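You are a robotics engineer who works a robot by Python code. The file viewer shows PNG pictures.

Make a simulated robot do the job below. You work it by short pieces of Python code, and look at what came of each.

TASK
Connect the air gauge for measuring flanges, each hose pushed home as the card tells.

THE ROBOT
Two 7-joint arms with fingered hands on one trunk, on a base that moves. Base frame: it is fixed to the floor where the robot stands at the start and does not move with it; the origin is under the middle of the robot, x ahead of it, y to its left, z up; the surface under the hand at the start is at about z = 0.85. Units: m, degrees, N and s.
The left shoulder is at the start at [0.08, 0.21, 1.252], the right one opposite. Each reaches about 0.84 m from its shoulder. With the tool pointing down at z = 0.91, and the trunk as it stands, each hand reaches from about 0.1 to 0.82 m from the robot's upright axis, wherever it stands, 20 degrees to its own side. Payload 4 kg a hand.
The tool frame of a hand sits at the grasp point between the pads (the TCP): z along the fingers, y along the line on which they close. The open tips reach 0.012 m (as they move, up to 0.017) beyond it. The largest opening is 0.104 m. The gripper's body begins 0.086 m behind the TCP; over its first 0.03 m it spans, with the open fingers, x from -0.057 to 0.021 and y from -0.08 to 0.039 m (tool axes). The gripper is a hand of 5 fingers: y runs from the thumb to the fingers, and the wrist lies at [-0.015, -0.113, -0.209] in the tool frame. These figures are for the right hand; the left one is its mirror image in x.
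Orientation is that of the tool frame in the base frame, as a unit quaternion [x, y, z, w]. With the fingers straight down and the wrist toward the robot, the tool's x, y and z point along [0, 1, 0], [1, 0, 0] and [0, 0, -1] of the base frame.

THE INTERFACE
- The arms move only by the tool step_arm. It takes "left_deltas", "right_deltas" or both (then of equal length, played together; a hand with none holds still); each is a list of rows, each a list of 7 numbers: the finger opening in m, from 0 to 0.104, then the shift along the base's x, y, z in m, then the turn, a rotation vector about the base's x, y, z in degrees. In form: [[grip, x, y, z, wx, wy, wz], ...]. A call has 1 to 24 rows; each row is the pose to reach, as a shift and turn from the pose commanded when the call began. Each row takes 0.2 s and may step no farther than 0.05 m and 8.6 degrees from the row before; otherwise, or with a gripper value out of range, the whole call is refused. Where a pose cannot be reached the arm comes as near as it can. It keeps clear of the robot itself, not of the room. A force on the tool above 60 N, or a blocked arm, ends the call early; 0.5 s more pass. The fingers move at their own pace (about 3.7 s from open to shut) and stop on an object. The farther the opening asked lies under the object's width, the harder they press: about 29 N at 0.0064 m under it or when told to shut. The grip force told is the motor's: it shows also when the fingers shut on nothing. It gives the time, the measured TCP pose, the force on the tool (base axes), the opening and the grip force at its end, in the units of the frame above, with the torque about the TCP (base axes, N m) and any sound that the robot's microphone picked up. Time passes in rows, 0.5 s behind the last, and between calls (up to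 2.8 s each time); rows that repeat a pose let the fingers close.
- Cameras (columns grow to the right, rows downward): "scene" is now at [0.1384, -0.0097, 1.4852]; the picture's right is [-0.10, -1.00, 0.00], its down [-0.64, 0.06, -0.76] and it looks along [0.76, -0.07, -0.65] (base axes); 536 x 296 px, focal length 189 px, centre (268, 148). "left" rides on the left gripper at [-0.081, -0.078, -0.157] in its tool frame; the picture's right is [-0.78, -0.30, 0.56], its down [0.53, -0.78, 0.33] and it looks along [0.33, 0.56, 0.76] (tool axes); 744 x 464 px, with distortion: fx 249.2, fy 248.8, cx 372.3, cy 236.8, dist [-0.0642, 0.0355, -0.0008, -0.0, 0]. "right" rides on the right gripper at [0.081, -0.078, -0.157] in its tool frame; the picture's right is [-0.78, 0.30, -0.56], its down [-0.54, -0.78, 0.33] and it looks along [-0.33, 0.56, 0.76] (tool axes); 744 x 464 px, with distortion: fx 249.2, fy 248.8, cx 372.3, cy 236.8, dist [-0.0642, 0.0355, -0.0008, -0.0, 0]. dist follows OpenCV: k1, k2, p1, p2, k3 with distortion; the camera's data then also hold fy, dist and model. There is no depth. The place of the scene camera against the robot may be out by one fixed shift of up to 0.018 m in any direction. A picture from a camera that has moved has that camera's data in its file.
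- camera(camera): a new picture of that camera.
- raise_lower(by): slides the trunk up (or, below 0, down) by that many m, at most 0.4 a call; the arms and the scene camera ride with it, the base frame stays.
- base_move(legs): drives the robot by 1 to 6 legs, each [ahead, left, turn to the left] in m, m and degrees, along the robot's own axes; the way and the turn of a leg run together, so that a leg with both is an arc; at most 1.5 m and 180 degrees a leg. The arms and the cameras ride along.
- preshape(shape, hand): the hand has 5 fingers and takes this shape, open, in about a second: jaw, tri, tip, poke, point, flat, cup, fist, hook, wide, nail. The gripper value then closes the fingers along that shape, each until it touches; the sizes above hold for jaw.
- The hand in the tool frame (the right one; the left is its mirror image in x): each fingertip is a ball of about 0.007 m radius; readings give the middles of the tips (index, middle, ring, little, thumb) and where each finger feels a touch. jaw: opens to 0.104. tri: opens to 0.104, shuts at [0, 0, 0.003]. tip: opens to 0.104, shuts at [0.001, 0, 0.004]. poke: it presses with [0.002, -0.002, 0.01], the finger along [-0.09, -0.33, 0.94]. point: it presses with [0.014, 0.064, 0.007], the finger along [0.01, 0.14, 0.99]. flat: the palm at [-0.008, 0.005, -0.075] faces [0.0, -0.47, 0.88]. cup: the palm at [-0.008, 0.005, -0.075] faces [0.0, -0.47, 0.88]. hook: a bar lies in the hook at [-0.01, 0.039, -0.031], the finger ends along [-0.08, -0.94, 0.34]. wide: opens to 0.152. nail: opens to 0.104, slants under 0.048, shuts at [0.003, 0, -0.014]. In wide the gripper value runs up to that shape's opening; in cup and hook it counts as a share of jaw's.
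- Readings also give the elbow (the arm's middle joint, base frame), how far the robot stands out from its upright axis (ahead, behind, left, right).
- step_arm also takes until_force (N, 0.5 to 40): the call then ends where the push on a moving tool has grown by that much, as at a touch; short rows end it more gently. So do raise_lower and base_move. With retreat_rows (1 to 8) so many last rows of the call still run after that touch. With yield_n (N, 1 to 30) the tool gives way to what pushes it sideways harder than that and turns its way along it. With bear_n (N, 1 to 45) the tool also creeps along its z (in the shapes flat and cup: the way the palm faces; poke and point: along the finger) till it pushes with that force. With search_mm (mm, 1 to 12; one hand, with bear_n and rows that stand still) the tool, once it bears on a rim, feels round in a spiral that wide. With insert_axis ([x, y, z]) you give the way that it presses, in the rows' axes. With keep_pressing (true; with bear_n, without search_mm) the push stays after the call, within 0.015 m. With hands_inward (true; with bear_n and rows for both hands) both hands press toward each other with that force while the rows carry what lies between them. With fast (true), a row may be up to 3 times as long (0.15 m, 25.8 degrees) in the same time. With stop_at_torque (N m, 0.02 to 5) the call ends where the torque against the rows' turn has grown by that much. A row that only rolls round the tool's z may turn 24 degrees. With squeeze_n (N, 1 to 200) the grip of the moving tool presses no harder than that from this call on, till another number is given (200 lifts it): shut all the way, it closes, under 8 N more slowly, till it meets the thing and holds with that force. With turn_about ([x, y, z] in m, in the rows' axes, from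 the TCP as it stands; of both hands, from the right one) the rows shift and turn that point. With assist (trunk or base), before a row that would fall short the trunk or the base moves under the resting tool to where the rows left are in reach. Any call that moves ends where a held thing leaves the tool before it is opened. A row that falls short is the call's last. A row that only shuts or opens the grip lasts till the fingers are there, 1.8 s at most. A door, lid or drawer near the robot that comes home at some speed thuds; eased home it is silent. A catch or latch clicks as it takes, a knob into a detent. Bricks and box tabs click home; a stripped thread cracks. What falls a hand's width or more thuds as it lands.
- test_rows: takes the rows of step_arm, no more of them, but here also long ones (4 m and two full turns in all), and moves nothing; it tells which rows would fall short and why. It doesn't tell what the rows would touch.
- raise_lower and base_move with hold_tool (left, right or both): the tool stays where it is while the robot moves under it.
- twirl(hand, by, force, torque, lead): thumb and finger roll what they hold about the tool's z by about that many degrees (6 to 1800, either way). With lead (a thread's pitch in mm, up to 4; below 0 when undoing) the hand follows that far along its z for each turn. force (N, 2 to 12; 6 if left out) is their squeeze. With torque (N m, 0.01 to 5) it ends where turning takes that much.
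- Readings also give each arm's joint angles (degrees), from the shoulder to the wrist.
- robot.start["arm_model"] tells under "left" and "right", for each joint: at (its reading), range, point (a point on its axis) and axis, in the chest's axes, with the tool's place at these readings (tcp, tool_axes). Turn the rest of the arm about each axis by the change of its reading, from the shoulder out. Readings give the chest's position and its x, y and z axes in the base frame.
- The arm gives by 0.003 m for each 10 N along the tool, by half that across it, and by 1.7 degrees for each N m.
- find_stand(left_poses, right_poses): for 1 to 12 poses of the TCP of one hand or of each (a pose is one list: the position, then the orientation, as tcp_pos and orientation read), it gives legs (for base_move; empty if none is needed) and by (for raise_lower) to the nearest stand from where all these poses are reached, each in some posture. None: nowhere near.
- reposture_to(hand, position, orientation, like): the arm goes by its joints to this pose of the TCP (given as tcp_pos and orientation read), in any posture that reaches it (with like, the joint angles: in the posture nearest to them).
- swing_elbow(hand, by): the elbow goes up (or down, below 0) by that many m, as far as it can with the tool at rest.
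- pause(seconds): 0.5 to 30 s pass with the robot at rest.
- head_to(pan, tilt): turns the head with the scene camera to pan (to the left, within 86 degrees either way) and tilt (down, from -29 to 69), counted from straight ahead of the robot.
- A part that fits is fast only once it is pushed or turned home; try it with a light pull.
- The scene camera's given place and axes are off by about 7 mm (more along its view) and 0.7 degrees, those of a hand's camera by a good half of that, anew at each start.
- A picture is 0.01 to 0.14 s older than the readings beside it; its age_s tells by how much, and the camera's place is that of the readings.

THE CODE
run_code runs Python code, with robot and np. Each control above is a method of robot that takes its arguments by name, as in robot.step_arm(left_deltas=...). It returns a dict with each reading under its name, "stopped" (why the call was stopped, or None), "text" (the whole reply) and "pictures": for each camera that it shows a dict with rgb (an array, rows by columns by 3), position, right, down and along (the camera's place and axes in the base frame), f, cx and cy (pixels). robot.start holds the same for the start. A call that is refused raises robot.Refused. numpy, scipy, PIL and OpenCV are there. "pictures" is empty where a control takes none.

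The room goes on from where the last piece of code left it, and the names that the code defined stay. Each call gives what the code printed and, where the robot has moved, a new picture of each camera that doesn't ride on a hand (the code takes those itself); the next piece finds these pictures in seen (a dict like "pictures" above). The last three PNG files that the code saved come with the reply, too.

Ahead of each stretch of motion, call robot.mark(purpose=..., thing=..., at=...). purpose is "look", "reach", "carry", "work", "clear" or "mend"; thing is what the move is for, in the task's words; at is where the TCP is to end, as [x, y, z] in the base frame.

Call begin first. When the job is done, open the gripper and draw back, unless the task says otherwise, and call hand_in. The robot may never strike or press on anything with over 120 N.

Request:
begin()

```text
The code runs in /workdir/runs/start0.
time: 0.0
left_tcp_pos: [0.4648, 0.2597, 1.3064]
left_orientation: [0.706, 0.708, -0.001, -0.001]
left_force: [-0.8, 0.0, 0.2]
left_torque: [0.03, 0.01, 0.01]
left_opening: 0.1038
left_gripper_force: 0.0
left_shape: jaw
left_fingertips: [[-0.0059, 0.0581, 0.0035], [0.0111, 0.059, 0.0036], [0.0282, 0.0598, -0.0001], [0.0427, 0.0569, -0.019], [0.0001, -0.0585, 0.002]]
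left_joint angles: [50.1, 99.8, -36.2, 93.4, 75.9, -115.4, 35.8]
left_elbow: [0.2598, 0.4467, 1.2849]
right_tcp_pos: [0.467, -0.1344, 1.3015]
right_orientation: [0.707, 0.707, 0.001, -0.001]
right_force: [0.1, 0.1, -1.1]
right_torque: [-0.01, 0.01, 0.02]
right_opening: 0.1038
right_gripper_force: 0.1
right_shape: jaw
right_fingertips: [[0.0056, 0.0585, 0.0027], [-0.011, 0.0593, 0.0043], [-0.028, 0.0594, 0.0002], [-0.0425, 0.0571, -0.019], [0.0006, -0.0587, 0.0016]]
right_joint angles: [32.9, 106.0, -45.0, 94.4, 74.9, -115.4, 54.7]
right_elbow: [0.3192, -0.3787, 1.3194]
trunk travel left (down, up): [-0.627, 0.213]
robot x, y, heading: [-0.0021, 0.0004, 0.1]
stands out: [0.542, 0.27, 0.523, 0.456]
chest position: [0.0038, 0.0006, 1.2517]
chest axes: [[1.0, 0.0, -0.0027], [0.0, 1.0, -0.0004], [0.0027, 0.0004, 1.0]]
head pan, tilt: [-5.6, 40.2]
at 0 s; pictures: scene
```

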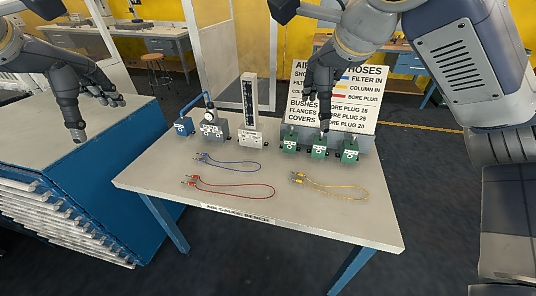

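```python
from PIL import Image
import cv2, json
def save(p,name,s=1,crop=None):
    im=p['rgb'] if isinstance(p,dict) else p
    if crop is not None:
        x0,y0,x1,y1=crop; im=im[y0:y1,x0:x1]
    im=cv2.resize(np.ascontiguousarray(im),None,fx=s,fy=s,interpolation=cv2.INTER_CUBIC)
    Image.fromarray(im).save(name)
P={}
for c in ['scene','left','right']:
    r=robot.camera(camera=c); P[c]=r['pictures'][c]
    print({k:v for k,v in P[c].items() if k!='rgb'})
save(P['scene'],'s.png',5,(130,40,420,240))
save(P['left'],'l.png',2)
save(P['right'],'r.png',2)
print(robot.start.keys())
print(robot.start['arm_model'])
```

```text
{'position': array([ 0.1384, -0.0097,  1.4852]), 'right': array([-9.730e-02, -9.953e-01,  6.000e-04]), 'down': array([-0.6447,  0.0625, -0.7619]), 'along': array([ 0.7582, -0.0745, -0.6477]), 'f': 188.9, 'cx': 268.0, 'cy': 148.0, 'age_s': 0.118}
{'position': array([0.3867, 0.1778, 1.465 ]), 'right': array([-0.2974, -0.7765, -0.5556]), 'down': array([-0.7774,  0.5348, -0.3312]), 'along': array([ 0.5542,  0.3334, -0.7627]), 'f': 249.2, 'cx': 372.3, 'cy': 236.8, 'fy': 248.8, 'dist': array([-0.0642,  0.0355, -0.0008, -0.    ,  0.    ]), 'model': 'radial', 'age_s': 0.115}
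{'position': array([ 0.3862, -0.0531,  1.4567]), 'right': array([ 0.2952, -0.776 ,  0.5573]), 'down': array([-0.7779, -0.534 , -0.3313]), 'along': array([ 0.5547, -0.3357, -0.7613]), 'f': 249.2, 'cx': 372.3, 'cy': 236.8, 'fy': 248.8, 'dist': array([-0.0642,  0.0355, -0.0008, -0.    ,  0.    ]), 'model': 'radial', 'age_s': 0.129}
dict_keys(['stopped', 'text', 'time', 'left_tcp_pos', 'left_orientation', 'left_force', 'left_torque', 'left_opening', 'left_gripper_force', 'left_shape', 'left_fingertips', 'left_joint angles', 'left_elbow', 'right_tcp_pos', 'right_orientation', 'right_force', 'right_torque', 'right_opening', 'right_gripper_force', 'right_shape', 'right_fingertips', 'right_joint angles', 'right_elbow', 'trunk travel left (down, up)', 'robot x, y, heading', 'stands out', 'chest position', 'chest axes', 'head pan, tilt', 'pictures', 'arm_model'])
{'left': {'at': [50.08, 99.84, -36.16, 93.35, 75.9, -115.39, 35.76], 'range': [[-107.0, 107.0], [-66.0, 124.0], [-147.0, 147.0], [2.0, 147.0], [-164.0, 164.0], [-115.0, 115.0], [-172.0, 172.0]], 'point': [[0.0764, 0.2095, 0.0704], [0.0766, 0.2095, 0.0004], [0.1335, 0.2775, 0.0159], [0.259, 0.4459, 0.0363], [0.277, 0.3807, 0.1073], [0.3432, 0.2729, 0.2674], [0.3855, 0.273, 0.2116]], 'axis': [[-0.0027, -0.0004, 1.0], [0.7669, -0.6418, 0.0018], [-0.6319, -0.7556, -0.1728], [0.6854, -0.4406, -0.5797], [-0.3243, 0.5281, -0.7848], [-0.4653, -0.8114, -0.3537], [-0.605, -0.0002, 0.7962]], 'slides': [False, False, False, False, False, False, False], 'tcp': [0.4575, 0.258, 0.0586], 'tool_axes': [[0.0, 1.0, 0.0003], [1.0, 0.0, 0.004], [0.004, 0.0003, -1.0]]}, 'right': {'at': [32.86, 105.99, -44.97, 94.35, 74.89, -115.41, 54.67], 'range': [[-107.0, 107.0], [-66.0, 124.0], [-147.0, 147.0], [2.0, 147.0], [-164.0, 164.0], [-115.0, 115.0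], [-172.0, 172.0]], 'point': [[0.0764, -0.2105, 0.0702], [0.0766, -0.2105, 0.0002], [0.1492, -0.2574, 0.0252], [0.3143, -0.381, 0.0699], [0.3129, -0.3009, 0.1264], [0.3447, -0.1506, 0.2607], [0.3871, -0.1506, 0.2049]], 'axis': [[0.0027, 0.0004, -1.0], [-0.5426, -0.84, -0.0018], [0.8068, -0.5217, 0.2775], [-0.5492, -0.4889, 0.6777], [0.1561, 0.7367, 0.6579], [0.6495, -0.5784, 0.4936], [0.6052, 0.0002, -0.7961]], 'slides': [False, False, False, False, False, False, False], 'tcp': [0.4591, -0.1355, 0.0519], 'tool_axes': [[0.0, 1.0, 0.0002], [1.0, 0.0, 0.0043], [0.0043, 0.0002, -1.0]]}}
at 0 s; pictures: s.png, l.png, r.png
```

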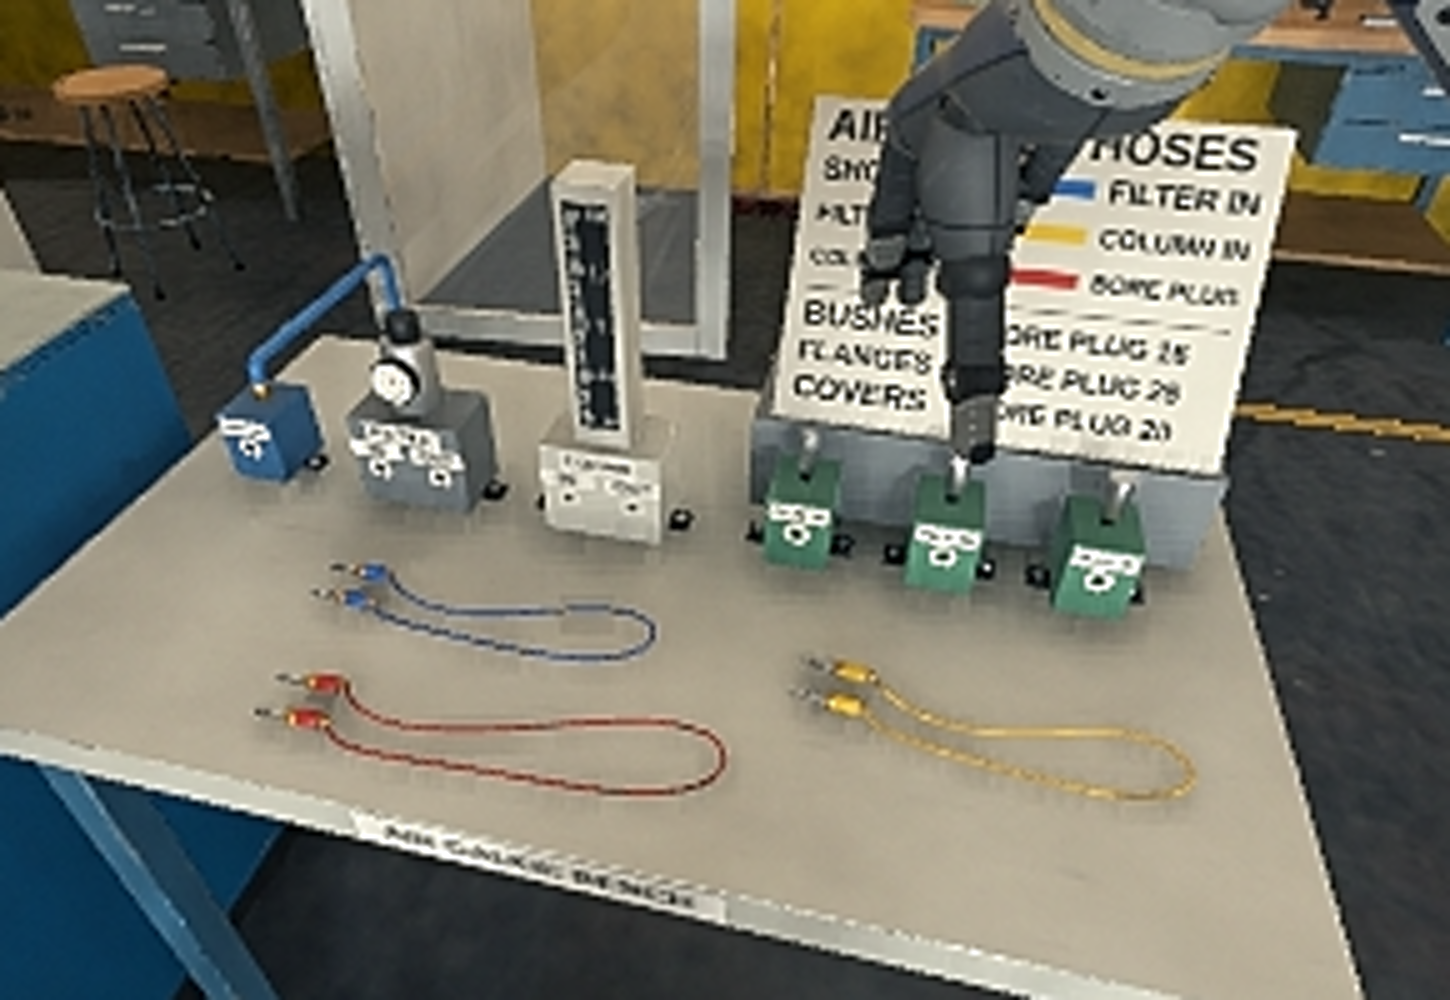

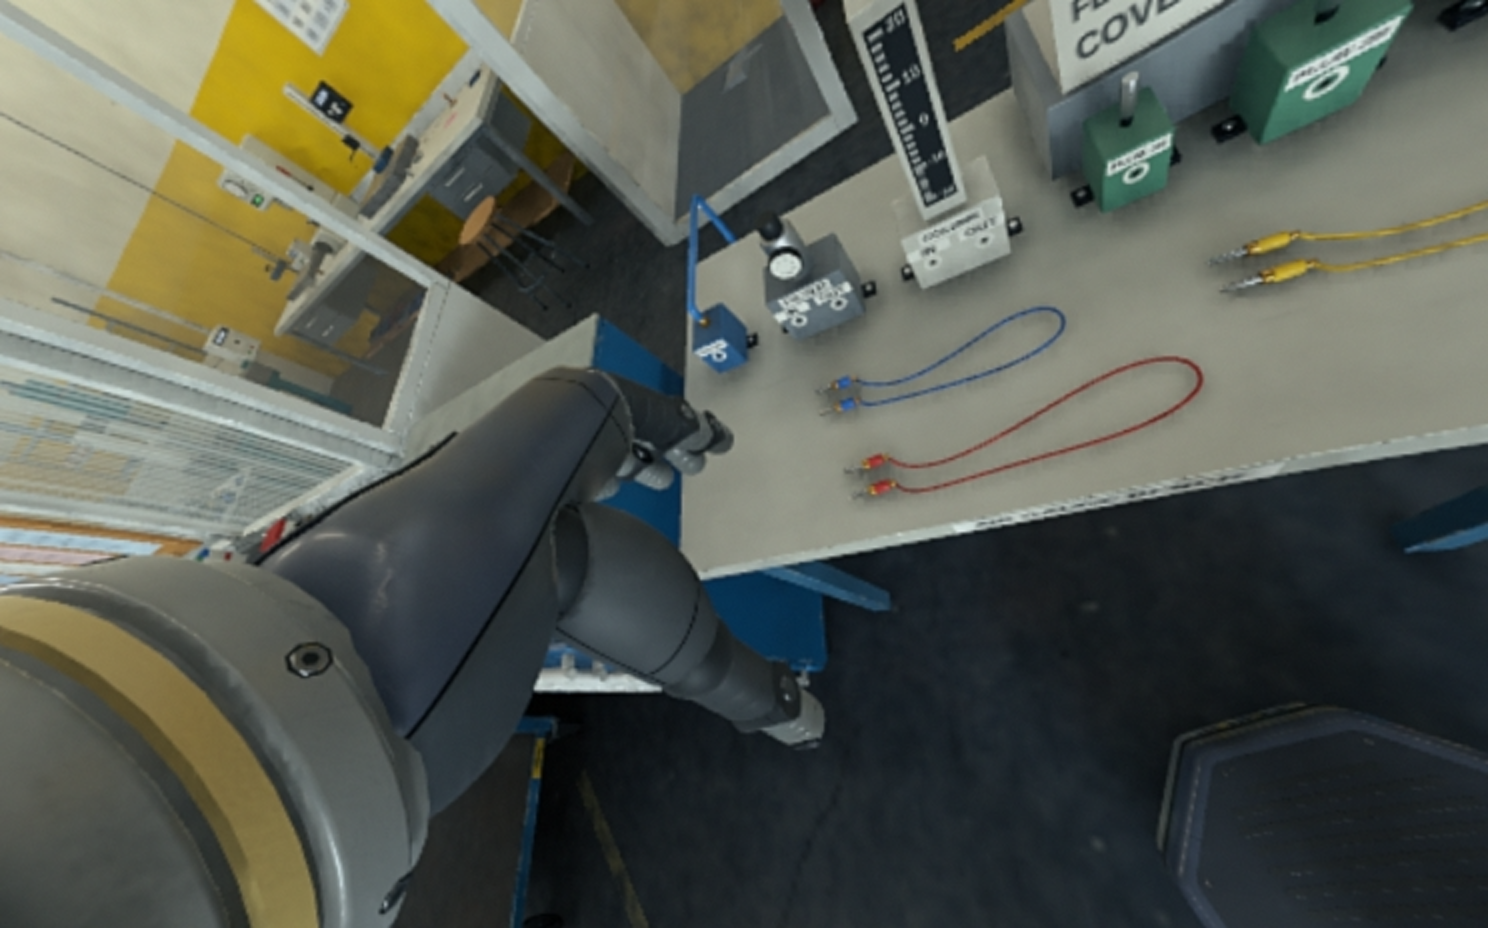

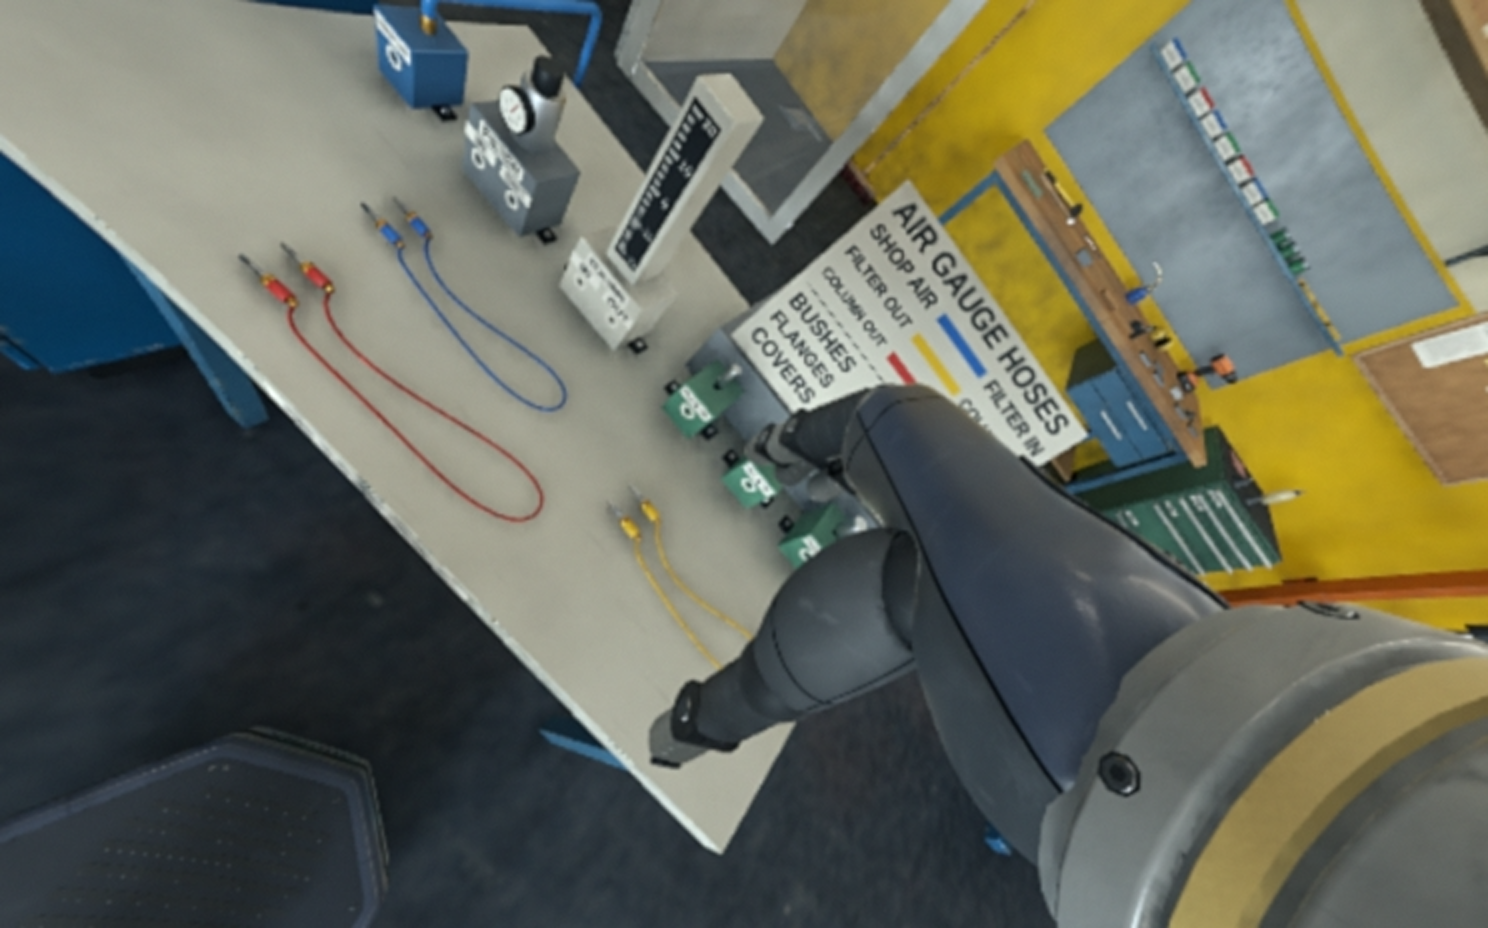

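```python
from scipy.spatial.transform import Rotation as Rot
def camR(p): return np.array([p['right'],p['down'],p['along']],float).T
def Kof(p): return np.array([[p['f'],0,p['cx']],[0,p.get('fy',p['f']),p['cy']],[0,0,1.]])
def ray(p,uv):
    uv=np.array(uv,float)
    if 'dist' in p:
        n=cv2.undistortPointsIter(uv.reshape(1,1,2),Kof(p),np.array(p['dist'],float),None,None,(cv2.TERM_CRITERIA_COUNT|cv2.TERM_CRITERIA_EPS,100,1e-9)).ravel()
    else: n=(uv-[p['cx'],p['cy']])/p['f']
    d=camR(p)@np.array([n[0],n[1],1.]); return np.array(p['position'],float),d/np.linalg.norm(d)
def onz(p,uv,z):
    o,d=ray(p,uv); return o+d*(z-o[2])/d[2]
def proj(p,X):
    X=np.atleast_2d(np.array(X,float)); c=(X-p['position'])@camR(p)
    x=c[:,0]/c[:,2]; y=c[:,1]/c[:,2]
    if 'dist' in p:
        k1,k2,p1,p2,k3=p['dist']; r2=x*x+y*y; f=1+k1*r2+k2*r2*r2+k3*r2**3
        x,y=x*f+2*p1*x*y+p2*(r2+2*x*x), y*f+p1*(r2+2*y*y)+2*p2*x*y
    return np.stack([p['f']*x+p['cx'],p.get('fy',p['f'])*y+p['cy']],1)
def tri(obs):
    A=np.zeros((3,3));b=np.zeros(3)
    for p,uv in obs:
        o,d=ray(p,uv); M=np.eye(3)-np.outer(d,d); A+=M;b+=M@o
    X=np.linalg.solve(A,b)
    return X,[np.round(proj(p,X)[0]-uv,1) for p,uv in obs]
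def zoom(p,name,crop,s,grid=10):
    x0,y0,x1,y1=crop
    im=cv2.resize(np.ascontiguousarray(p['rgb'][y0:y1,x0:x1]),None,fx=s,fy=s,interpolation=cv2.INTER_CUBIC)
    for x in range((x0//grid+1)*grid,x1,grid):
        X=int((x-x0+.5)*s); cv2.line(im,(X,0),(X,8),(255,0,255),1); cv2.putText(im,str(x),(X-12,20),0,0.38,(255,0,255),1)
    for y in range((y0//grid+1)*grid,y1,grid):
        Y=int((y-y0+.5)*s); cv2.line(im,(0,Y),(8,Y),(255,0,255),1); cv2.putText(im,str(y),(10,Y+4),0,0.38,(255,0,255),1)
    Image.fromarray(im).save(name)
zoom(P['scene'],'s.png',(270,50,400,170),9)
zoom(P['left'],'l.png',(330,0,720,270),4,20)
zoom(P['right'],'r.png',(100,0,440,290),4,20)
```

```text
at 0 s; pictures: s.png, l.png, r.png
```

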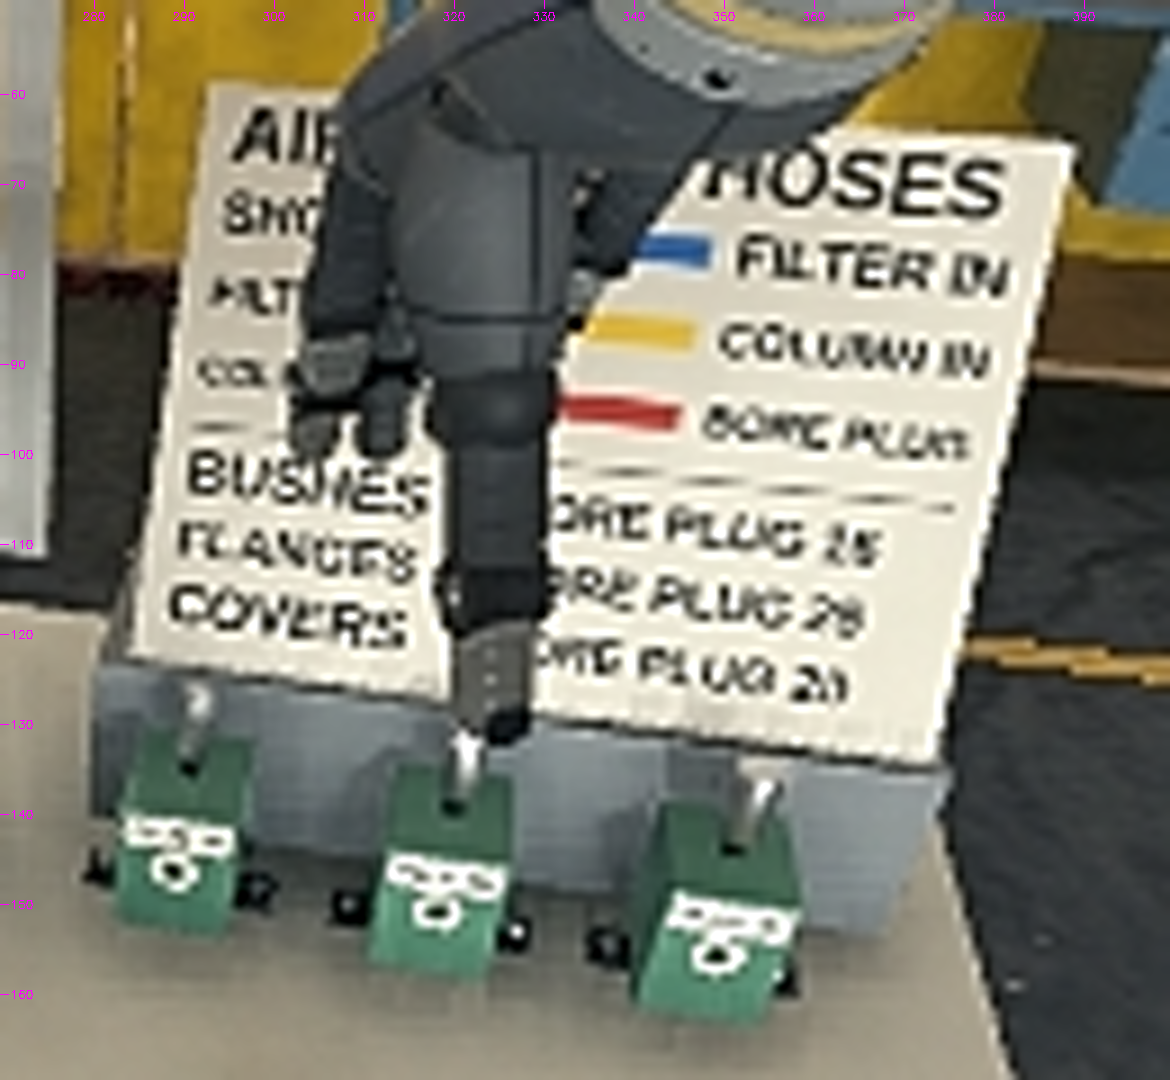

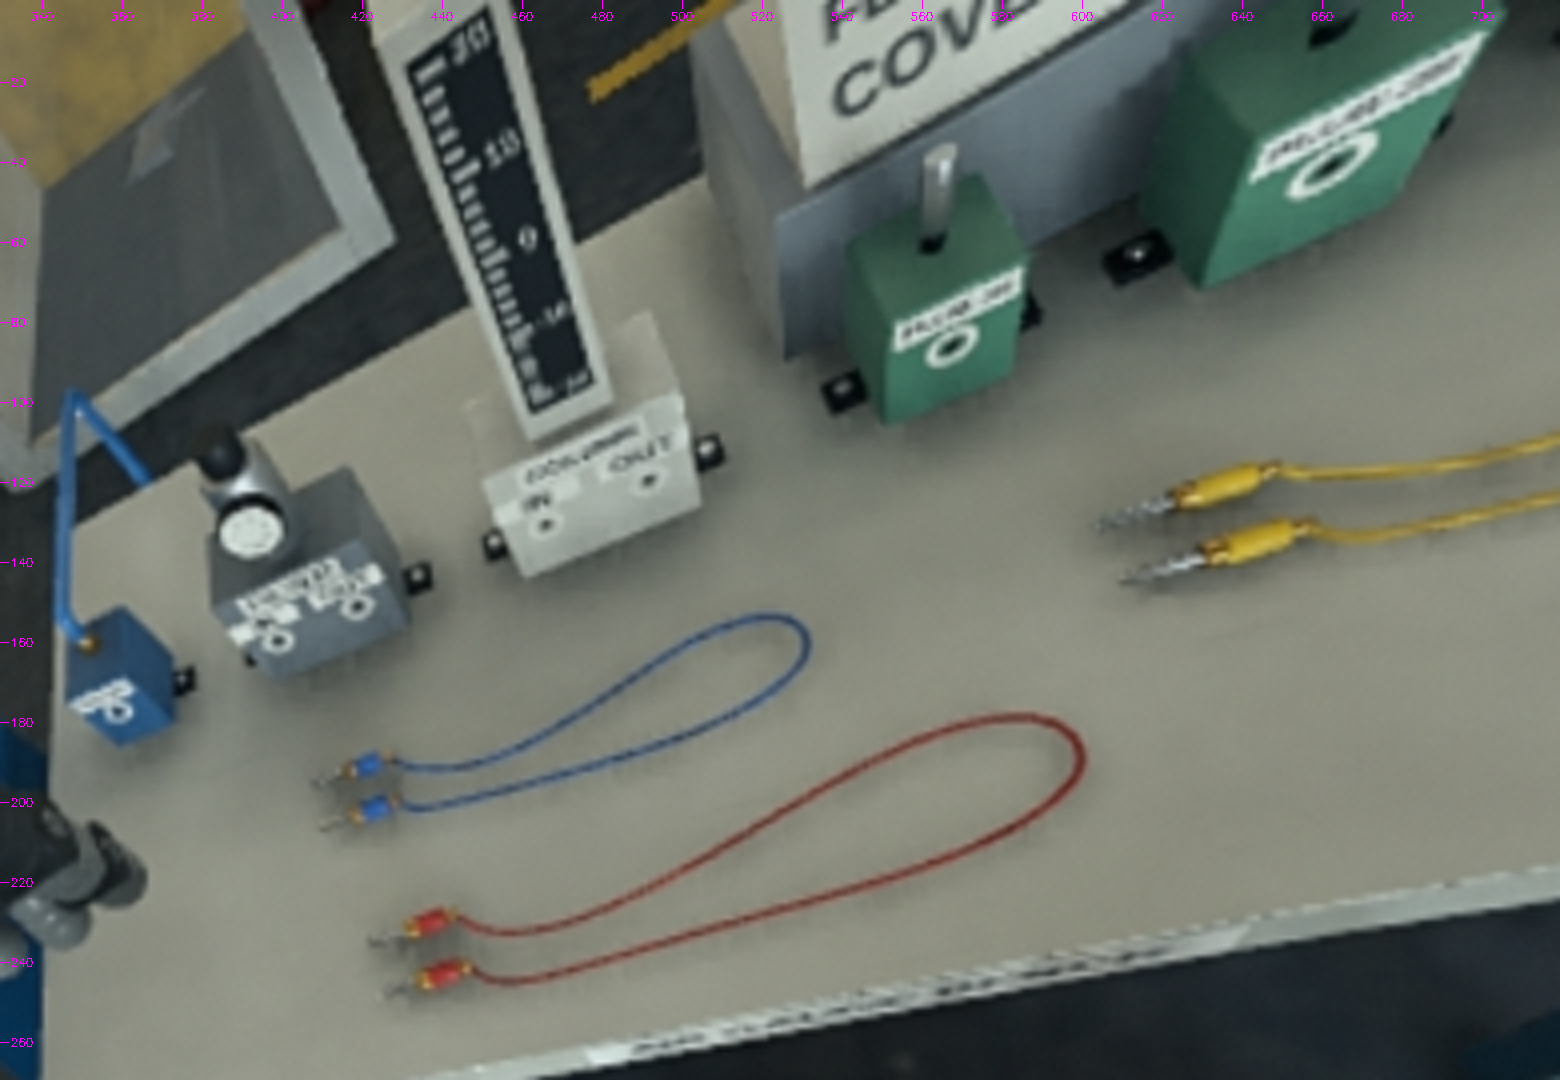

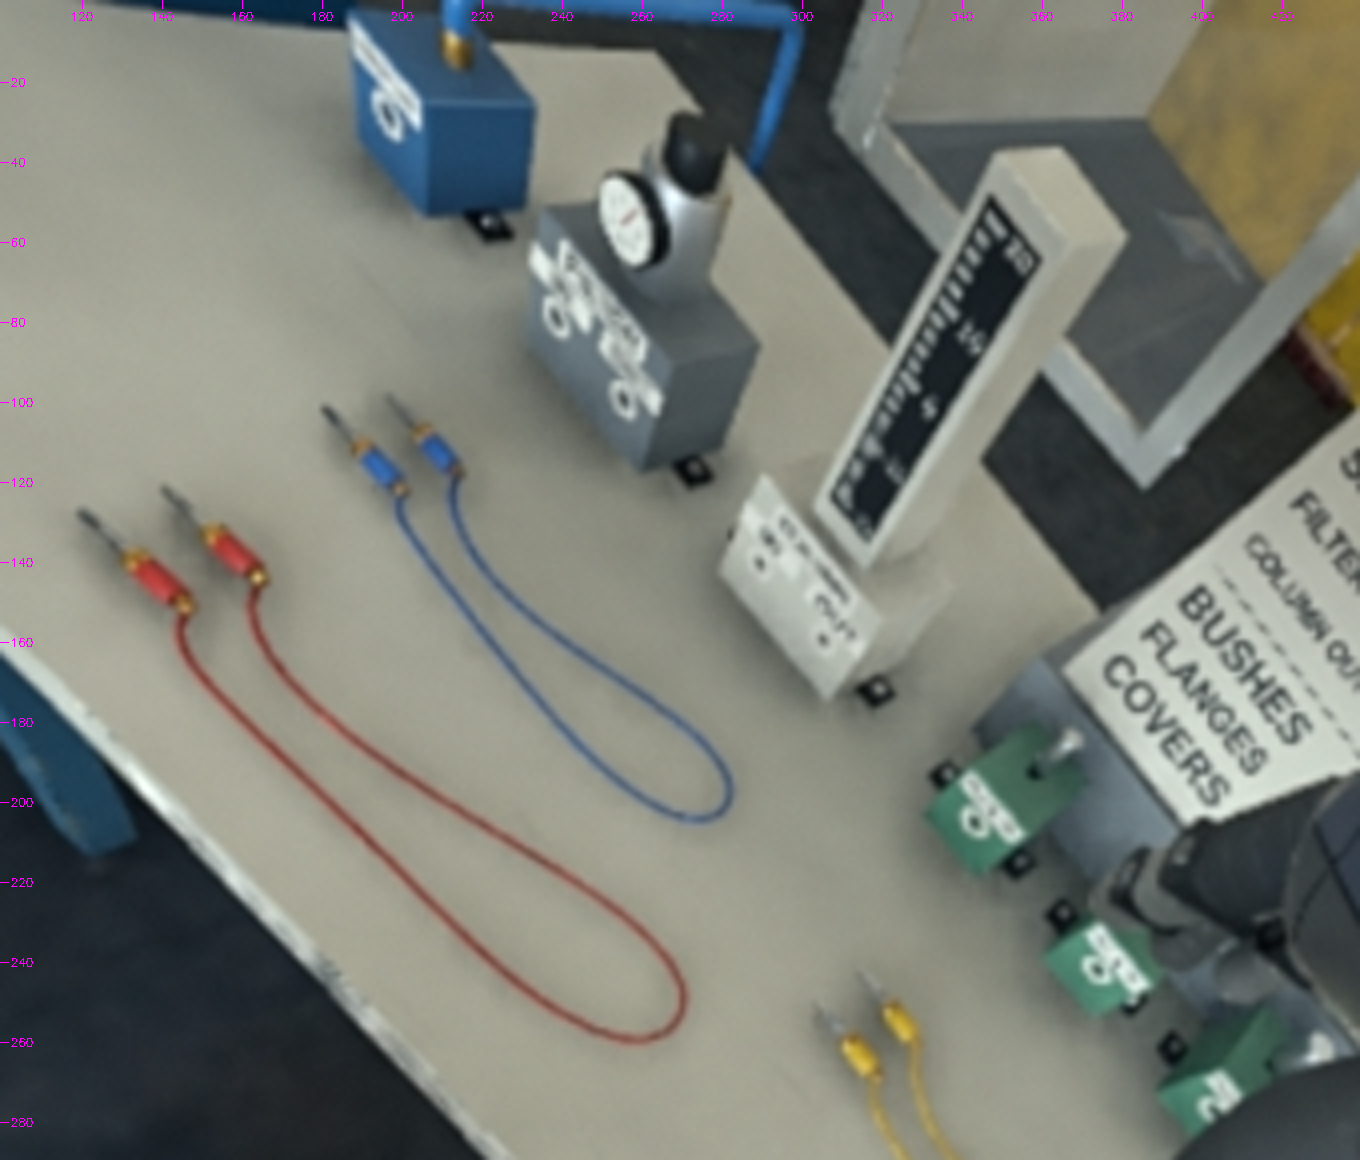

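```python
L=lambda X,Y:(P['left'],np.array([330+X/4-.5,Y/4-.5]))
R_=lambda X,Y:(P['right'],np.array([100+X/4-.5,Y/4-.5]))
pts={'shop':(L(119,711),R_(390,116)),'fin':(L(278,640),R_(557,317)),'fout':(L(357,607),R_(624,399)),'cin':(L(546,524),R_(761,563)),'cout':(L(649,481),R_(823,639)),'pA':(L(951,346),R_(975,821)),'pB':(L(1331,166),R_(1099,968)),
'b1':(L(369,766),R_(437,449)),'b1t':(L(315,783),R_(389,398)),'b1r':(L(390,759),R_(457,474)),
'b2':(L(375,809),R_(380,466)),'b2t':(L(321,826),R_(324,408)),
'r1':(L(431,922),R_(236,555)),'r1t':(L(371,941),R_(165,489)),'r1r':(L(453,914),R_(259,577)),
'r2':(L(443,974),R_(159,582)),'r2t':(L(385,993),R_(82,513)),'r2r':(L(467,967),R_(185,606)),
'y1':(L(1228,485),R_(901,1021)),'y1t':(L(1097,525),R_(861,972)),
'y2':(L(1262,540),R_(860,1056)),'y2t':(L(1122,581),R_(816,1003)),
'colBL':(L(527,577),R_(720,572)),'colBR':(L(702,505),R_(829,698)),'colTL':(L(483,479),R_(764,476)),'colTR':(L(680,391),R_(882,615)),
'boltF':(L(417,575),R_(692,469)),'boltC':(L(708,451),R_(876,690)),'boltS':(L(183,680),R_(489,224)),'boltA':(L(844,390),R_(945,775)),'boltB':(L(1138,254),R_(1061,913))}
T0={}
for k,o in pts.items():
    X,e=tri(o); T0[k]=X; print(k,X.round(4),e,proj(P['scene'],X).round(1))
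for uv in [(111,181),(405,249),(194,107)]: print(onz(P['scene'],uv,.85))
print(onz(P['scene'],(349.2,155.7),T0['pB'][2]),onz(P['scene'],(318.2,150.8),T0['pB'][2]))
```

```text
shop [1.0545 0.3958 0.8809] [array([0.9, 1.2]), array([ 0.8, -1.9])] [[179.8 129.2]]
fin [0.9966 0.2439 0.8851] [array([0.9, 1.2]), array([ 0.9, -1.6])] [[205.8 133.2]]
fout [0.9741 0.1793 0.8832] [array([0.9, 1.2]), array([ 0.8, -1.4])] [[217.5 135.2]]
cin [0.924  0.0418 0.8849] [array([0.8, 1.2]), array([ 0.8, -1.2])] [[243.3 139.2]]
cout [ 0.8993 -0.0225  0.8855] [array([0.8, 1.1]), array([ 0.7, -1.1])] [[256.  141.3]]
pA [ 0.845  -0.1825  0.8834] [array([0.9, 1.3]), array([ 0.7, -1. ])] [[288.7 146.4]]
pB [ 0.7996 -0.3197  0.8802] [array([1. , 1.2]), array([ 0.6, -0.8])] [[318.3 151.1]]
b1 [0.8642 0.2378 0.8521] [array([0.7, 0.9]), array([ 0.7, -1.1])] [[204.4 154. ]]
b1t [0.8826 0.2803 0.847 ] [array([1.1, 1.5]), array([ 1.1, -1.9])] [[196.6 152.9]]
b1r [0.8619 0.2223 0.8464] [array([0.8, 1.1]), array([ 0.8, -1.3])] [[207.7 154.9]]
b2 [0.8302 0.2507 0.8484] [array([0.7, 1. ]), array([ 0.8, -1.3])] [[200.7 159.4]]
b2t [0.8408 0.2912 0.8529] [array([1. , 1.4]), array([ 1.1, -1.8])] [[192.4 157.8]]
r1 [0.7238 0.2568 0.8472] [array([0.9, 1.3]), array([ 1.2, -1.6])] [[195.2 176.3]]
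r1t [0.7337 0.299  0.8514] [array([1. , 1.4]), array([ 1.3, -1.8])] [[185.7 174.7]]
r1r [0.7191 0.2412 0.8483] [array([0.9, 1.3]), array([ 1.2, -1.6])] [[198.6 176.7]]
r2 [0.6857 0.2674 0.8459] [array([0.9, 1.4]), array([ 1.3, -1.6])] [[191.  183.4]]
r2t [0.6934 0.307  0.8529] [array([0.8, 1.2]), array([ 1.3, -1.5])] [[181.5 181.7]]
r2r [0.6809 0.2512 0.8464] [array([0.9, 1.3]), array([ 1.2, -1.6])] [[194.6 183.9]]
y1 [ 0.6876 -0.2058  0.8551] [array([1.1, 1.1]), array([ 0.6, -0.9])] [[299.8 173.6]]
y1t [ 0.7114 -0.1682  0.8437] [array([1.5, 1.7]), array([ 0.9, -1.5])] [[290.3 172. ]]
y2 [ 0.6501 -0.1908  0.8573] [array([1.5, 1.3]), array([ 0.7, -1.2])] [[298.4 180.1]]
y2t [ 0.6725 -0.1508  0.8475] [array([1.7, 1.8]), array([ 1. , -1.7])] [[288.1 178.3]]
colBL [0.9324 0.0662 0.8415] [array([0.8, 1.2]), array([ 0.8, -1.2])] [[239.4 144.9]]
colBR [ 0.8918 -0.0488  0.8424] [array([0.6, 0.8]), array([ 0.5, -0.7])] [[261.4 148.3]]
colTL [0.9322 0.0654 0.947 ] [array([1.1, 1.6]), array([ 1. , -1.6])] [[237.5 128.6]]
colTR [ 0.8846 -0.0469  0.9537] [array([0.5, 0.7]), array([ 0.4, -0.6])] [[260.6 131.8]]
boltF [0.9948 0.1276 0.8491] [array([1.1, 1.4]), array([ 1. , -1.6])] [[228.4 137.4]]
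boltC [ 0.9212 -0.0739  0.8495] [array([0.8, 1.1]), array([ 0.7, -1. ])] [[265.6 143.4]]
boltS [1.0774 0.3408 0.8414] [array([1. , 1.2]), array([ 0.9, -1.8])] [[192.5 132.1]]
boltA [ 0.8949 -0.1527  0.8473] [array([1. , 1.4]), array([ 0.8, -1.2])] [[280.9 146. ]]
boltB [ 0.849  -0.2874  0.8459] [array([1. , 1.4]), array([ 0.7, -1.1])] [[308.1 150.3]]
[0.72900116 0.61114274 0.85      ]
[ 0.34494396 -0.46920603  0.85      ]
[1.3707733  0.38760316 0.85      ]
[ 0.75369365 -0.45531525  0.88024592] [ 0.80207652 -0.32012576  0.88024592]
at 0 s; pictures: none, as the robot has not moved
```

```python
a=np.radians(-19.6); n=np.array([np.cos(a),np.sin(a),0]); u=np.array([-np.sin(a),np.cos(a),0]); up=np.array([0,0,1.])
def nu(X): return np.array([X@n,X@u,X[2]]).round(4)
zoom(P['scene'],'s.png',(0,60,260,296),5,20)
for nm,uv in [('cab bottom corner',(134,268)),('left leg',(185,253)),('cab far',(188,205))]:
    print(nm,nu(onz(P['scene'],uv,0)))
print('cab top far corner',[ (nu(x[0]),x[1]) for x in [tri([(P['scene'],np.array([156,96.])),(P['left'],np.array([298,157.]))])]])
print('leg L',nu(onz(P['left'],(443,302),0)),'cab corner',nu(onz(P['left'],(411,333),0)), 'leg R',nu(onz(P['left'],(701,273),0)))
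for uv in [(588,370),(660,353),(581,420),(600,463)]:
    print([onz(P['left'],uv,z).round(3) for z in (0.2,0.3)])
for uv in [(120,365),(183,385),(193,440),(0,415)]:
    print([onz(P['right'],uv,z).round(3) for z in (0.2,0.3)])
for k in T0: print(k,nu(T0[k]))
X,e=tri([(P['scene'],np.array([241,77.])),R_(995,152)]); print('col top',nu(X),e)
X,e=tri([L(222,450),R_(692,140)]); print('reg top',nu(X),e)
X,e=tri([L(250,530),R_(626,219)]); print('gauge',nu(X),e)
```

```text
cab bottom corner [ 0.3544  1.0506 -0.    ]
left leg [0.5267 0.7622 0.    ]
cab far [0.89   0.9637 0.    ]
cab top far corner [(array([1.0288, 0.9766, 0.9717]), [array([-0.5,  0.4]), array([ 0.1, -0.8])])]
leg L [0.5416 0.7707 0.    ] cab corner [0.3803 0.992  0.    ] leg R [ 0.5414 -0.2367  0.    ]
[array([0.264, 0.122, 0.2  ]), array([0.274, 0.127, 0.3  ])]
[array([ 0.256, -0.081,  0.2  ]), array([ 0.266, -0.06 ,  0.3  ])]
[array([0.142, 0.238, 0.2  ]), array([0.161, 0.233, 0.3  ])]
[array([0.039, 0.265, 0.2  ]), array([0.067, 0.258, 0.3  ])]
[array([0.252, 0.101, 0.2  ]), array([0.262, 0.089, 0.3  ])]
[array([ 0.248, -0.104,  0.2  ]), array([ 0.259, -0.1  ,  0.3  ])]
[array([ 0.112, -0.236,  0.2  ]), array([ 0.134, -0.221,  0.3  ])]
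[array([0.109, 0.229, 0.2  ]), array([0.131, 0.207, 0.3  ])]
shop [0.8606 0.7266 0.8809]
fin [0.8571 0.5641 0.8851]
fout [0.8575 0.4956 0.8832]
cin [0.8564 0.3493 0.8849]
cout [0.8547 0.2804 0.8855]
pA [0.8572 0.1115 0.8834]
pB [ 0.8605 -0.0329  0.8802]
b1 [0.7344 0.5139 0.8521]
b1t [0.7375 0.5601 0.847 ]
b1r [0.7374 0.4986 0.8464]
b2 [0.698  0.5146 0.8484]
b2t [0.6944 0.5564 0.8529]
r1 [0.5957 0.4847 0.8472]
r1t [0.5909 0.5277 0.8514]
r1r [0.5966 0.4684 0.8483]
r2 [0.5563 0.4819 0.8459]
r2t [0.5502 0.5218 0.8529]
r2r [0.5572 0.4651 0.8464]
y1 [0.7167 0.0368 0.8551]
y1t [0.7266 0.0802 0.8437]
y2 [0.6765 0.0383 0.8573]
y2t [0.6841 0.0836 0.8475]
colBL [0.8562 0.3752 0.8415]
colBR [0.8565 0.2532 0.8424]
colTL [0.8563 0.3743 0.947 ]
colTR [0.849  0.2525 0.9537]
boltF [0.8943 0.4539 0.8491]
boltC [0.8926 0.2395 0.8495]
boltS [0.9007 0.6825 0.8414]
boltA [0.8942 0.1563 0.8473]
boltB [0.8962 0.0141 0.8459]
col top [0.8377 0.3246 1.216 ] [array([-0.4, -0.4]), array([0.1, 1.3])]
reg top [0.8819 0.5179 1.051 ] [array([0.4, 0.5]), array([ 0.3, -0.7])]
gauge [0.8571 0.5263 0.9969] [array([1.1, 1.4]), array([ 0.9, -1.9])]
at 0 s; pictures: s.png
```

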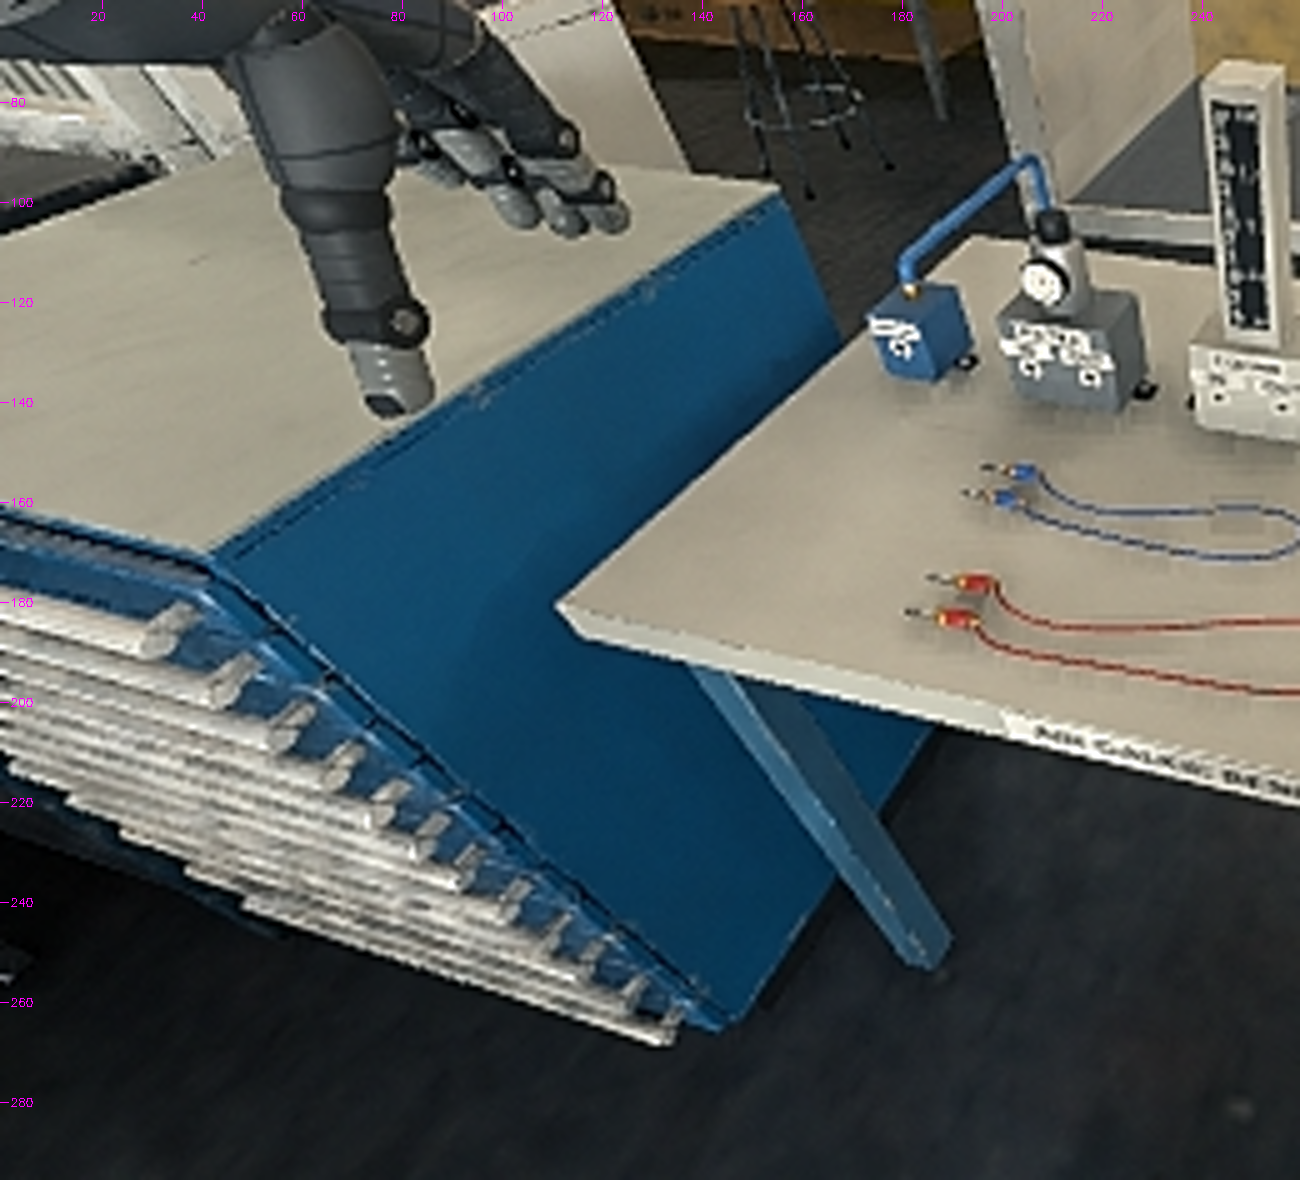

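```python
from scipy.optimize import least_squares
AM=robot.start['arm_model']
def fk(h,q):
    m=AM[h]; R=np.eye(3); t=np.zeros(3); J=[]
    for i in range(7):
        p=np.array(m['point'][i]); ax=np.array(m['axis'][i]); ax=ax/np.linalg.norm(ax)
        J.append(R@p+t)
        Ri=Rot.from_rotvec(ax*np.radians(q[i]-m['at'][i])).as_matrix()
        t=R@(p-Ri@p)+t; R=R@Ri
    return R@np.array(m['tcp'])+t, R@np.array(m['tool_axes']).T, J
def toolR(d,t,h='right'):
    # d: plug direction (horizontal), t: tilt of fingers toward d
    d=np.array(d,float); d/=np.linalg.norm(d); t=np.radians(t)
    x=np.cos(t)*d+np.sin(t)*up; z=np.sin(t)*d-np.cos(t)*up
    return np.stack([x,np.cross(z,x),z],1)
def W(nn,uu,z): return nn*n+uu*u+z*up
def pose(p,R): return list(map(float,p))+list(map(float,Rot.from_matrix(R).as_quat()))
def ik(h,p,R,q0):
    lo,hi=np.array(AM[h]['range']).T
    mid=(lo+hi)/2; half=(hi-lo)/2
    def f(q):
        pp,RR,J=fk(h,q)
        return np.r_[(pp-p)*100,Rot.from_matrix(RR@R.T).as_rotvec()*30,0.3*((q-mid)/half)**3]
    s=least_squares(f,np.clip(q0,lo+.1,hi-.1),bounds=(lo,hi),max_nfev=60)
    return s.x,np.linalg.norm(s.fun[:3])*10,np.degrees(np.linalg.norm(s.fun[3:6])/30)
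def evalstand(h,sn,su,hd,cz,t,names):
    Rb=Rot.from_euler('z',np.degrees(a)+hd,degrees=True).as_matrix(); c=W(sn,su,cz); q=np.array(AM[h]['at'])
    for k in names:
        if k[0] in 'bry': p=T0[k]; R=toolR(u,t)
        else: p=T0[k]-0.02*n; R=toolR(n,t)
        q,e1,e2=ik(h,Rb.T@(p-c),Rb.T@R,q)
        J=fk(h,q)[2]
        print(' ',k,q.round(0),round(e1,1),round(e2,1),'elbow',nu(Rb@J[3]+c))
for z in (0.0,0.3,0.6,0.9): print(nu(onz(P['left'],(278,360),z)),nu(onz(P['left'],(262,463),z)))
print('right'); evalstand('right',.25,.5,0,1.2,35,['b1','shop','fin','y1','fout','cin','r1','r2','cout','pA','pB','pC'])
print('right rot'); evalstand('right',.23,.6,20,1.2,35,['b1','shop','fin','y1','fout','cin','r1','r2','cout','pA','pB','pC'])
print('left'); evalstand('left',.25,.3,0,1.2,35,['b1','shop','fin','y1','fout','cin','r1','r2','cout','pA','pB','pC'])
for t in (20,35,50):
  ps=[pose(T0[k],toolR(u,t)) for k in ['b1','y1','r1','r2']]+[pose(T0[k]-.02*n,toolR(n,t)) for k in ['shop','fin','cin','pB']]
  print(t,robot.find_stand(right_poses=ps)['text'],'|',robot.find_stand(left_poses=ps)['text'])
```

```text
[0.2154 2.2305 0.    ] [-0.4737  2.2751  0.    ]
[0.2336 1.8346 0.3   ] [-0.3143  1.8701  0.3   ]
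[0.2519 1.4387 0.6   ] [-0.1549  1.4651  0.6   ]
[0.2702 1.0428 0.9   ] [0.0045 1.06   0.9   ]
right
  b1 [ 29.  15. -54.  99.  20. -59.  39.] 0.0 0.0 elbow [0.3759 0.2445 0.907 ]
  shop [ 107.  -66. -116.   33. -105.  -79.  149.] 82.4 11.7 elbow [0.3889 0.5534 1.0702]
  fin [ 107.  -66. -101.   50. -114.  -72.  136.] 26.5 3.5 elbow [0.3879 0.5559 1.0748]
  y1 [ 80.  51. -59.  57. -91.  76. 151.] 0.0 0.0 elbow [0.3483 0.0632 1.0033]
  fout [ 107.  -66.  -95.   60. -115.  -64.  129.] 15.6 1.9 elbow [0.3878 0.5568 1.0768]
  cin [107. -60. -90.  83. -99. -51. 106.] 22.3 2.4 elbow [0.3835 0.5428 1.0484]
  r1 [  9. -22. -23. 122.  15. -58.  18.] 0.0 0.0 elbow [0.197  0.302  0.9291]
  r2 [-27. -29.  -0. 127.  10. -50.  36.] 0.0 0.0 elbow [0.1812 0.2143 0.948 ]
  cout [-47.  33.  46.  84. -62. -75.  99.] 0.1 0.0 elbow [0.4215 0.4116 0.9422]
  pA [-32.  41.  66.  85. -53. -55.  69.] 0.0 0.0 elbow [0.4779 0.4061 0.9679]
  pB [ -2.  44.  55.  72. -38. -50.  53.] 0.0 0.0 elbow [0.5285 0.3129 0.9785]
Traceback (most recent call last):
  File "code5", line 36, in <module>
    print('right'); evalstand('right',.25,.5,0,1.2,35,['b1','shop','fin','y1','fout','cin','r1','r2','cout','pA','pB','pC'])
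                    ~~~~~~~~~^^^^^^^^^^^^^^^^^^^^^^^^^^^^^^^^^^^^^^^^^^^^^^^^^^^^^^^^^^^^^^^^^^^^^^^^^^^^^^^^^^^^^^^^^^^^^^^
  File "code5", line 31, in evalstand
    else: p=T0[k]-0.02*n; R=toolR(n,t)
            ~~^^^
KeyError: 'pC'
at 0 s; pictures: none, as the robot has not moved
```

```python
T0['pC']=W(.858,-.176,.883)
def evalstand(h,sn,su,hd,cz,t,names):
    Rb=Rot.from_euler('z',np.degrees(a)+hd,degrees=True).as_matrix(); c=W(sn,su,cz)
    for k in names:
        if k[0] in 'bry': p=T0[k]; R=toolR(u,t)
        else: p=T0[k]-0.02*n; R=toolR(n,t)
        q,e1,e2=ik(h,Rb.T@(p-c),Rb.T@R,np.array([10,60,0,80,20,-60,40.]))
        J=fk(h,q)[2]
        print(' ',k,q.round(0),round(e1,1),round(e2,1),'elbow',nu(Rb@J[3]+c))
ALL=['b1','shop','fin','y1','fout','cin','r1','r2','cout','pA','pB','pC']
print('right'); evalstand('right',.25,.5,0,1.25,35,ALL)
print('right rot'); evalstand('right',.23,.65,20,1.2,35,ALL[:3])
print('left'); evalstand('left',.25,.25,0,1.25,35,ALL)
for t in (20,35,50):
  ps=[pose(T0[k],toolR(u,t)) for k in ['b1','y1','r1','r2']]+[pose(T0[k]-.02*n,toolR(n,t)) for k in ['shop','fin','cin','pB']]
  print(t,robot.find_stand(right_poses=ps)['text'],'|',robot.find_stand(left_poses=ps)['text'])
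```

```text
right
  b1 [ 16.   8. -38.  92.  20. -51.  30.] 0.0 0.0 elbow [0.3488 0.2706 0.9509]
  shop [-55.  71.  23.   2. -68. -82. 163.] 64.0 9.3 elbow [0.4797 0.5224 1.1372]
  fin [-55.  61.  46.  24. -89. -83. 148.] 0.1 0.0 elbow [0.4613 0.5063 1.0911]
  y1 [ 67.  41. -28.  50.  67. -83. -38.] 0.0 0.0 elbow [0.3907 0.117  1.0124]
  fout [-59.  50.  48.  46. -84. -79. 135.] 0.0 0.0 elbow [0.4299 0.4881 1.0493]
  cin [-49.  32.  38.  72. -64. -77. 116.] 0.1 0.0 elbow [0.4145 0.4078 0.988 ]
  r1 [-24. -22.   1. 114.  16. -45.  28.] 0.0 0.0 elbow [0.206  0.2372 0.9797]
  r2 [-21. -31.  -4. 118.  14. -40.  29.] 0.0 0.0 elbow [0.1682 0.2272 1.0023]
  cout [-53.  33.  57.  79. -66. -66. 104.] 0.0 0.0 elbow [0.4081 0.4228 0.9932]
  pA [-24.  29.  51.  80. -47. -55.  82.] 0.0 0.0 elbow [0.4436 0.3595 0.9821]
  pB [  4.  37.  44.  66. -35. -46.  62.] 0.0 0.0 elbow [0.4972 0.291  1.0026]
  pC [ 30.  53.  40.  37. -31. -35.  49.] 0.0 0.0 elbow [0.5333 0.1836 1.0592]
right rot
  b1 [ 32.   1.  10. 107.  41. -81.  -6.] 0.0 0.0 elbow [0.363  0.4847 0.8998]
  shop [-52.  58.  64.  54. -98. -81. 132.] 0.0 0.0 elbow [0.4322 0.7213 1.0327]
  fin [-55.  45.  72.  85. -84. -70. 107.] 0.0 0.0 elbow [0.4106 0.6859 0.9856]
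left
  b1 [-14.   6.   4.  96. -37. -69.   1.] 0.1 0.0 elbow [0.336  0.4561 0.9498]
  shop [  49.   65.  -39.   17.   86.  -83. -149.] 0.1 0.0 elbow [0.4918 0.6665 1.108 ]
  fin [  57.   48.  -59.   62.   84.  -69. -118.] 0.0 0.0 elbow [0.431  0.6493 1.0418]
  y1 [-62.  69. -47.   2.  -2. -82.  62.] 22.6 3.4 elbow [0.4707 0.2237 1.132 ]
  fout [  54.   44.  -62.   70.   78.  -64. -108.] 0.0 0.0 elbow [0.4322 0.633  1.0286]
  cin [ 39.  40. -64.  78.  63. -54. -86.] 0.0 0.0 elbow [0.4611 0.5904 1.0154]
  r1 [ 17. -25. -31. 116. -52. -63.   7.] 0.0 0.0 elbow [0.1888 0.4273 0.985 ]
  r2 [  1. -31. -22. 120. -55. -65.  16.] 0.0 0.0 elbow [0.1567 0.4634 1.0023]
  cout [ 28.  40. -62.  77.  55. -51. -76.] 0.0 0.0 elbow [0.4826 0.5613 1.0143]
  pA [ -7.  46. -49.  59.  39. -44. -58.] 0.0 0.0 elbow [0.5334 0.4507 1.0323]
  pB [-38.  64. -35.  17.  39. -30. -59.] 0.1 0.0 elbow [0.541  0.3081 1.1036]
  pC [-51.  72. -45.   2.  46. -19. -51.] 75.9 5.2 elbow [0.5131 0.2491 1.1437]
20 legs: [[0.525, 0.3, 0.0], [0.0, 0.0, 30.0]]
by: 0.0 | legs: [[0.525, 0.075, 0.0], [0.0, 0.0, -30.0]]
by: 0.0
35 legs: [[0.525, 0.3, 0.0], [0.0, 0.0, 15.0]]
by: 0.0 | legs: [[0.525, 0.0, 0.0], [0.0, 0.0, -15.0]]
by: 0.0
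50 legs: [[0.525, 0.3, 0.0], [0.0, 0.0, 15.0]]
by: -0.1 | legs: [[0.45, 0.075, 0.0], [0.0, 0.0, -30.0]]
by: -0.1
at 0 s; pictures: scene
```

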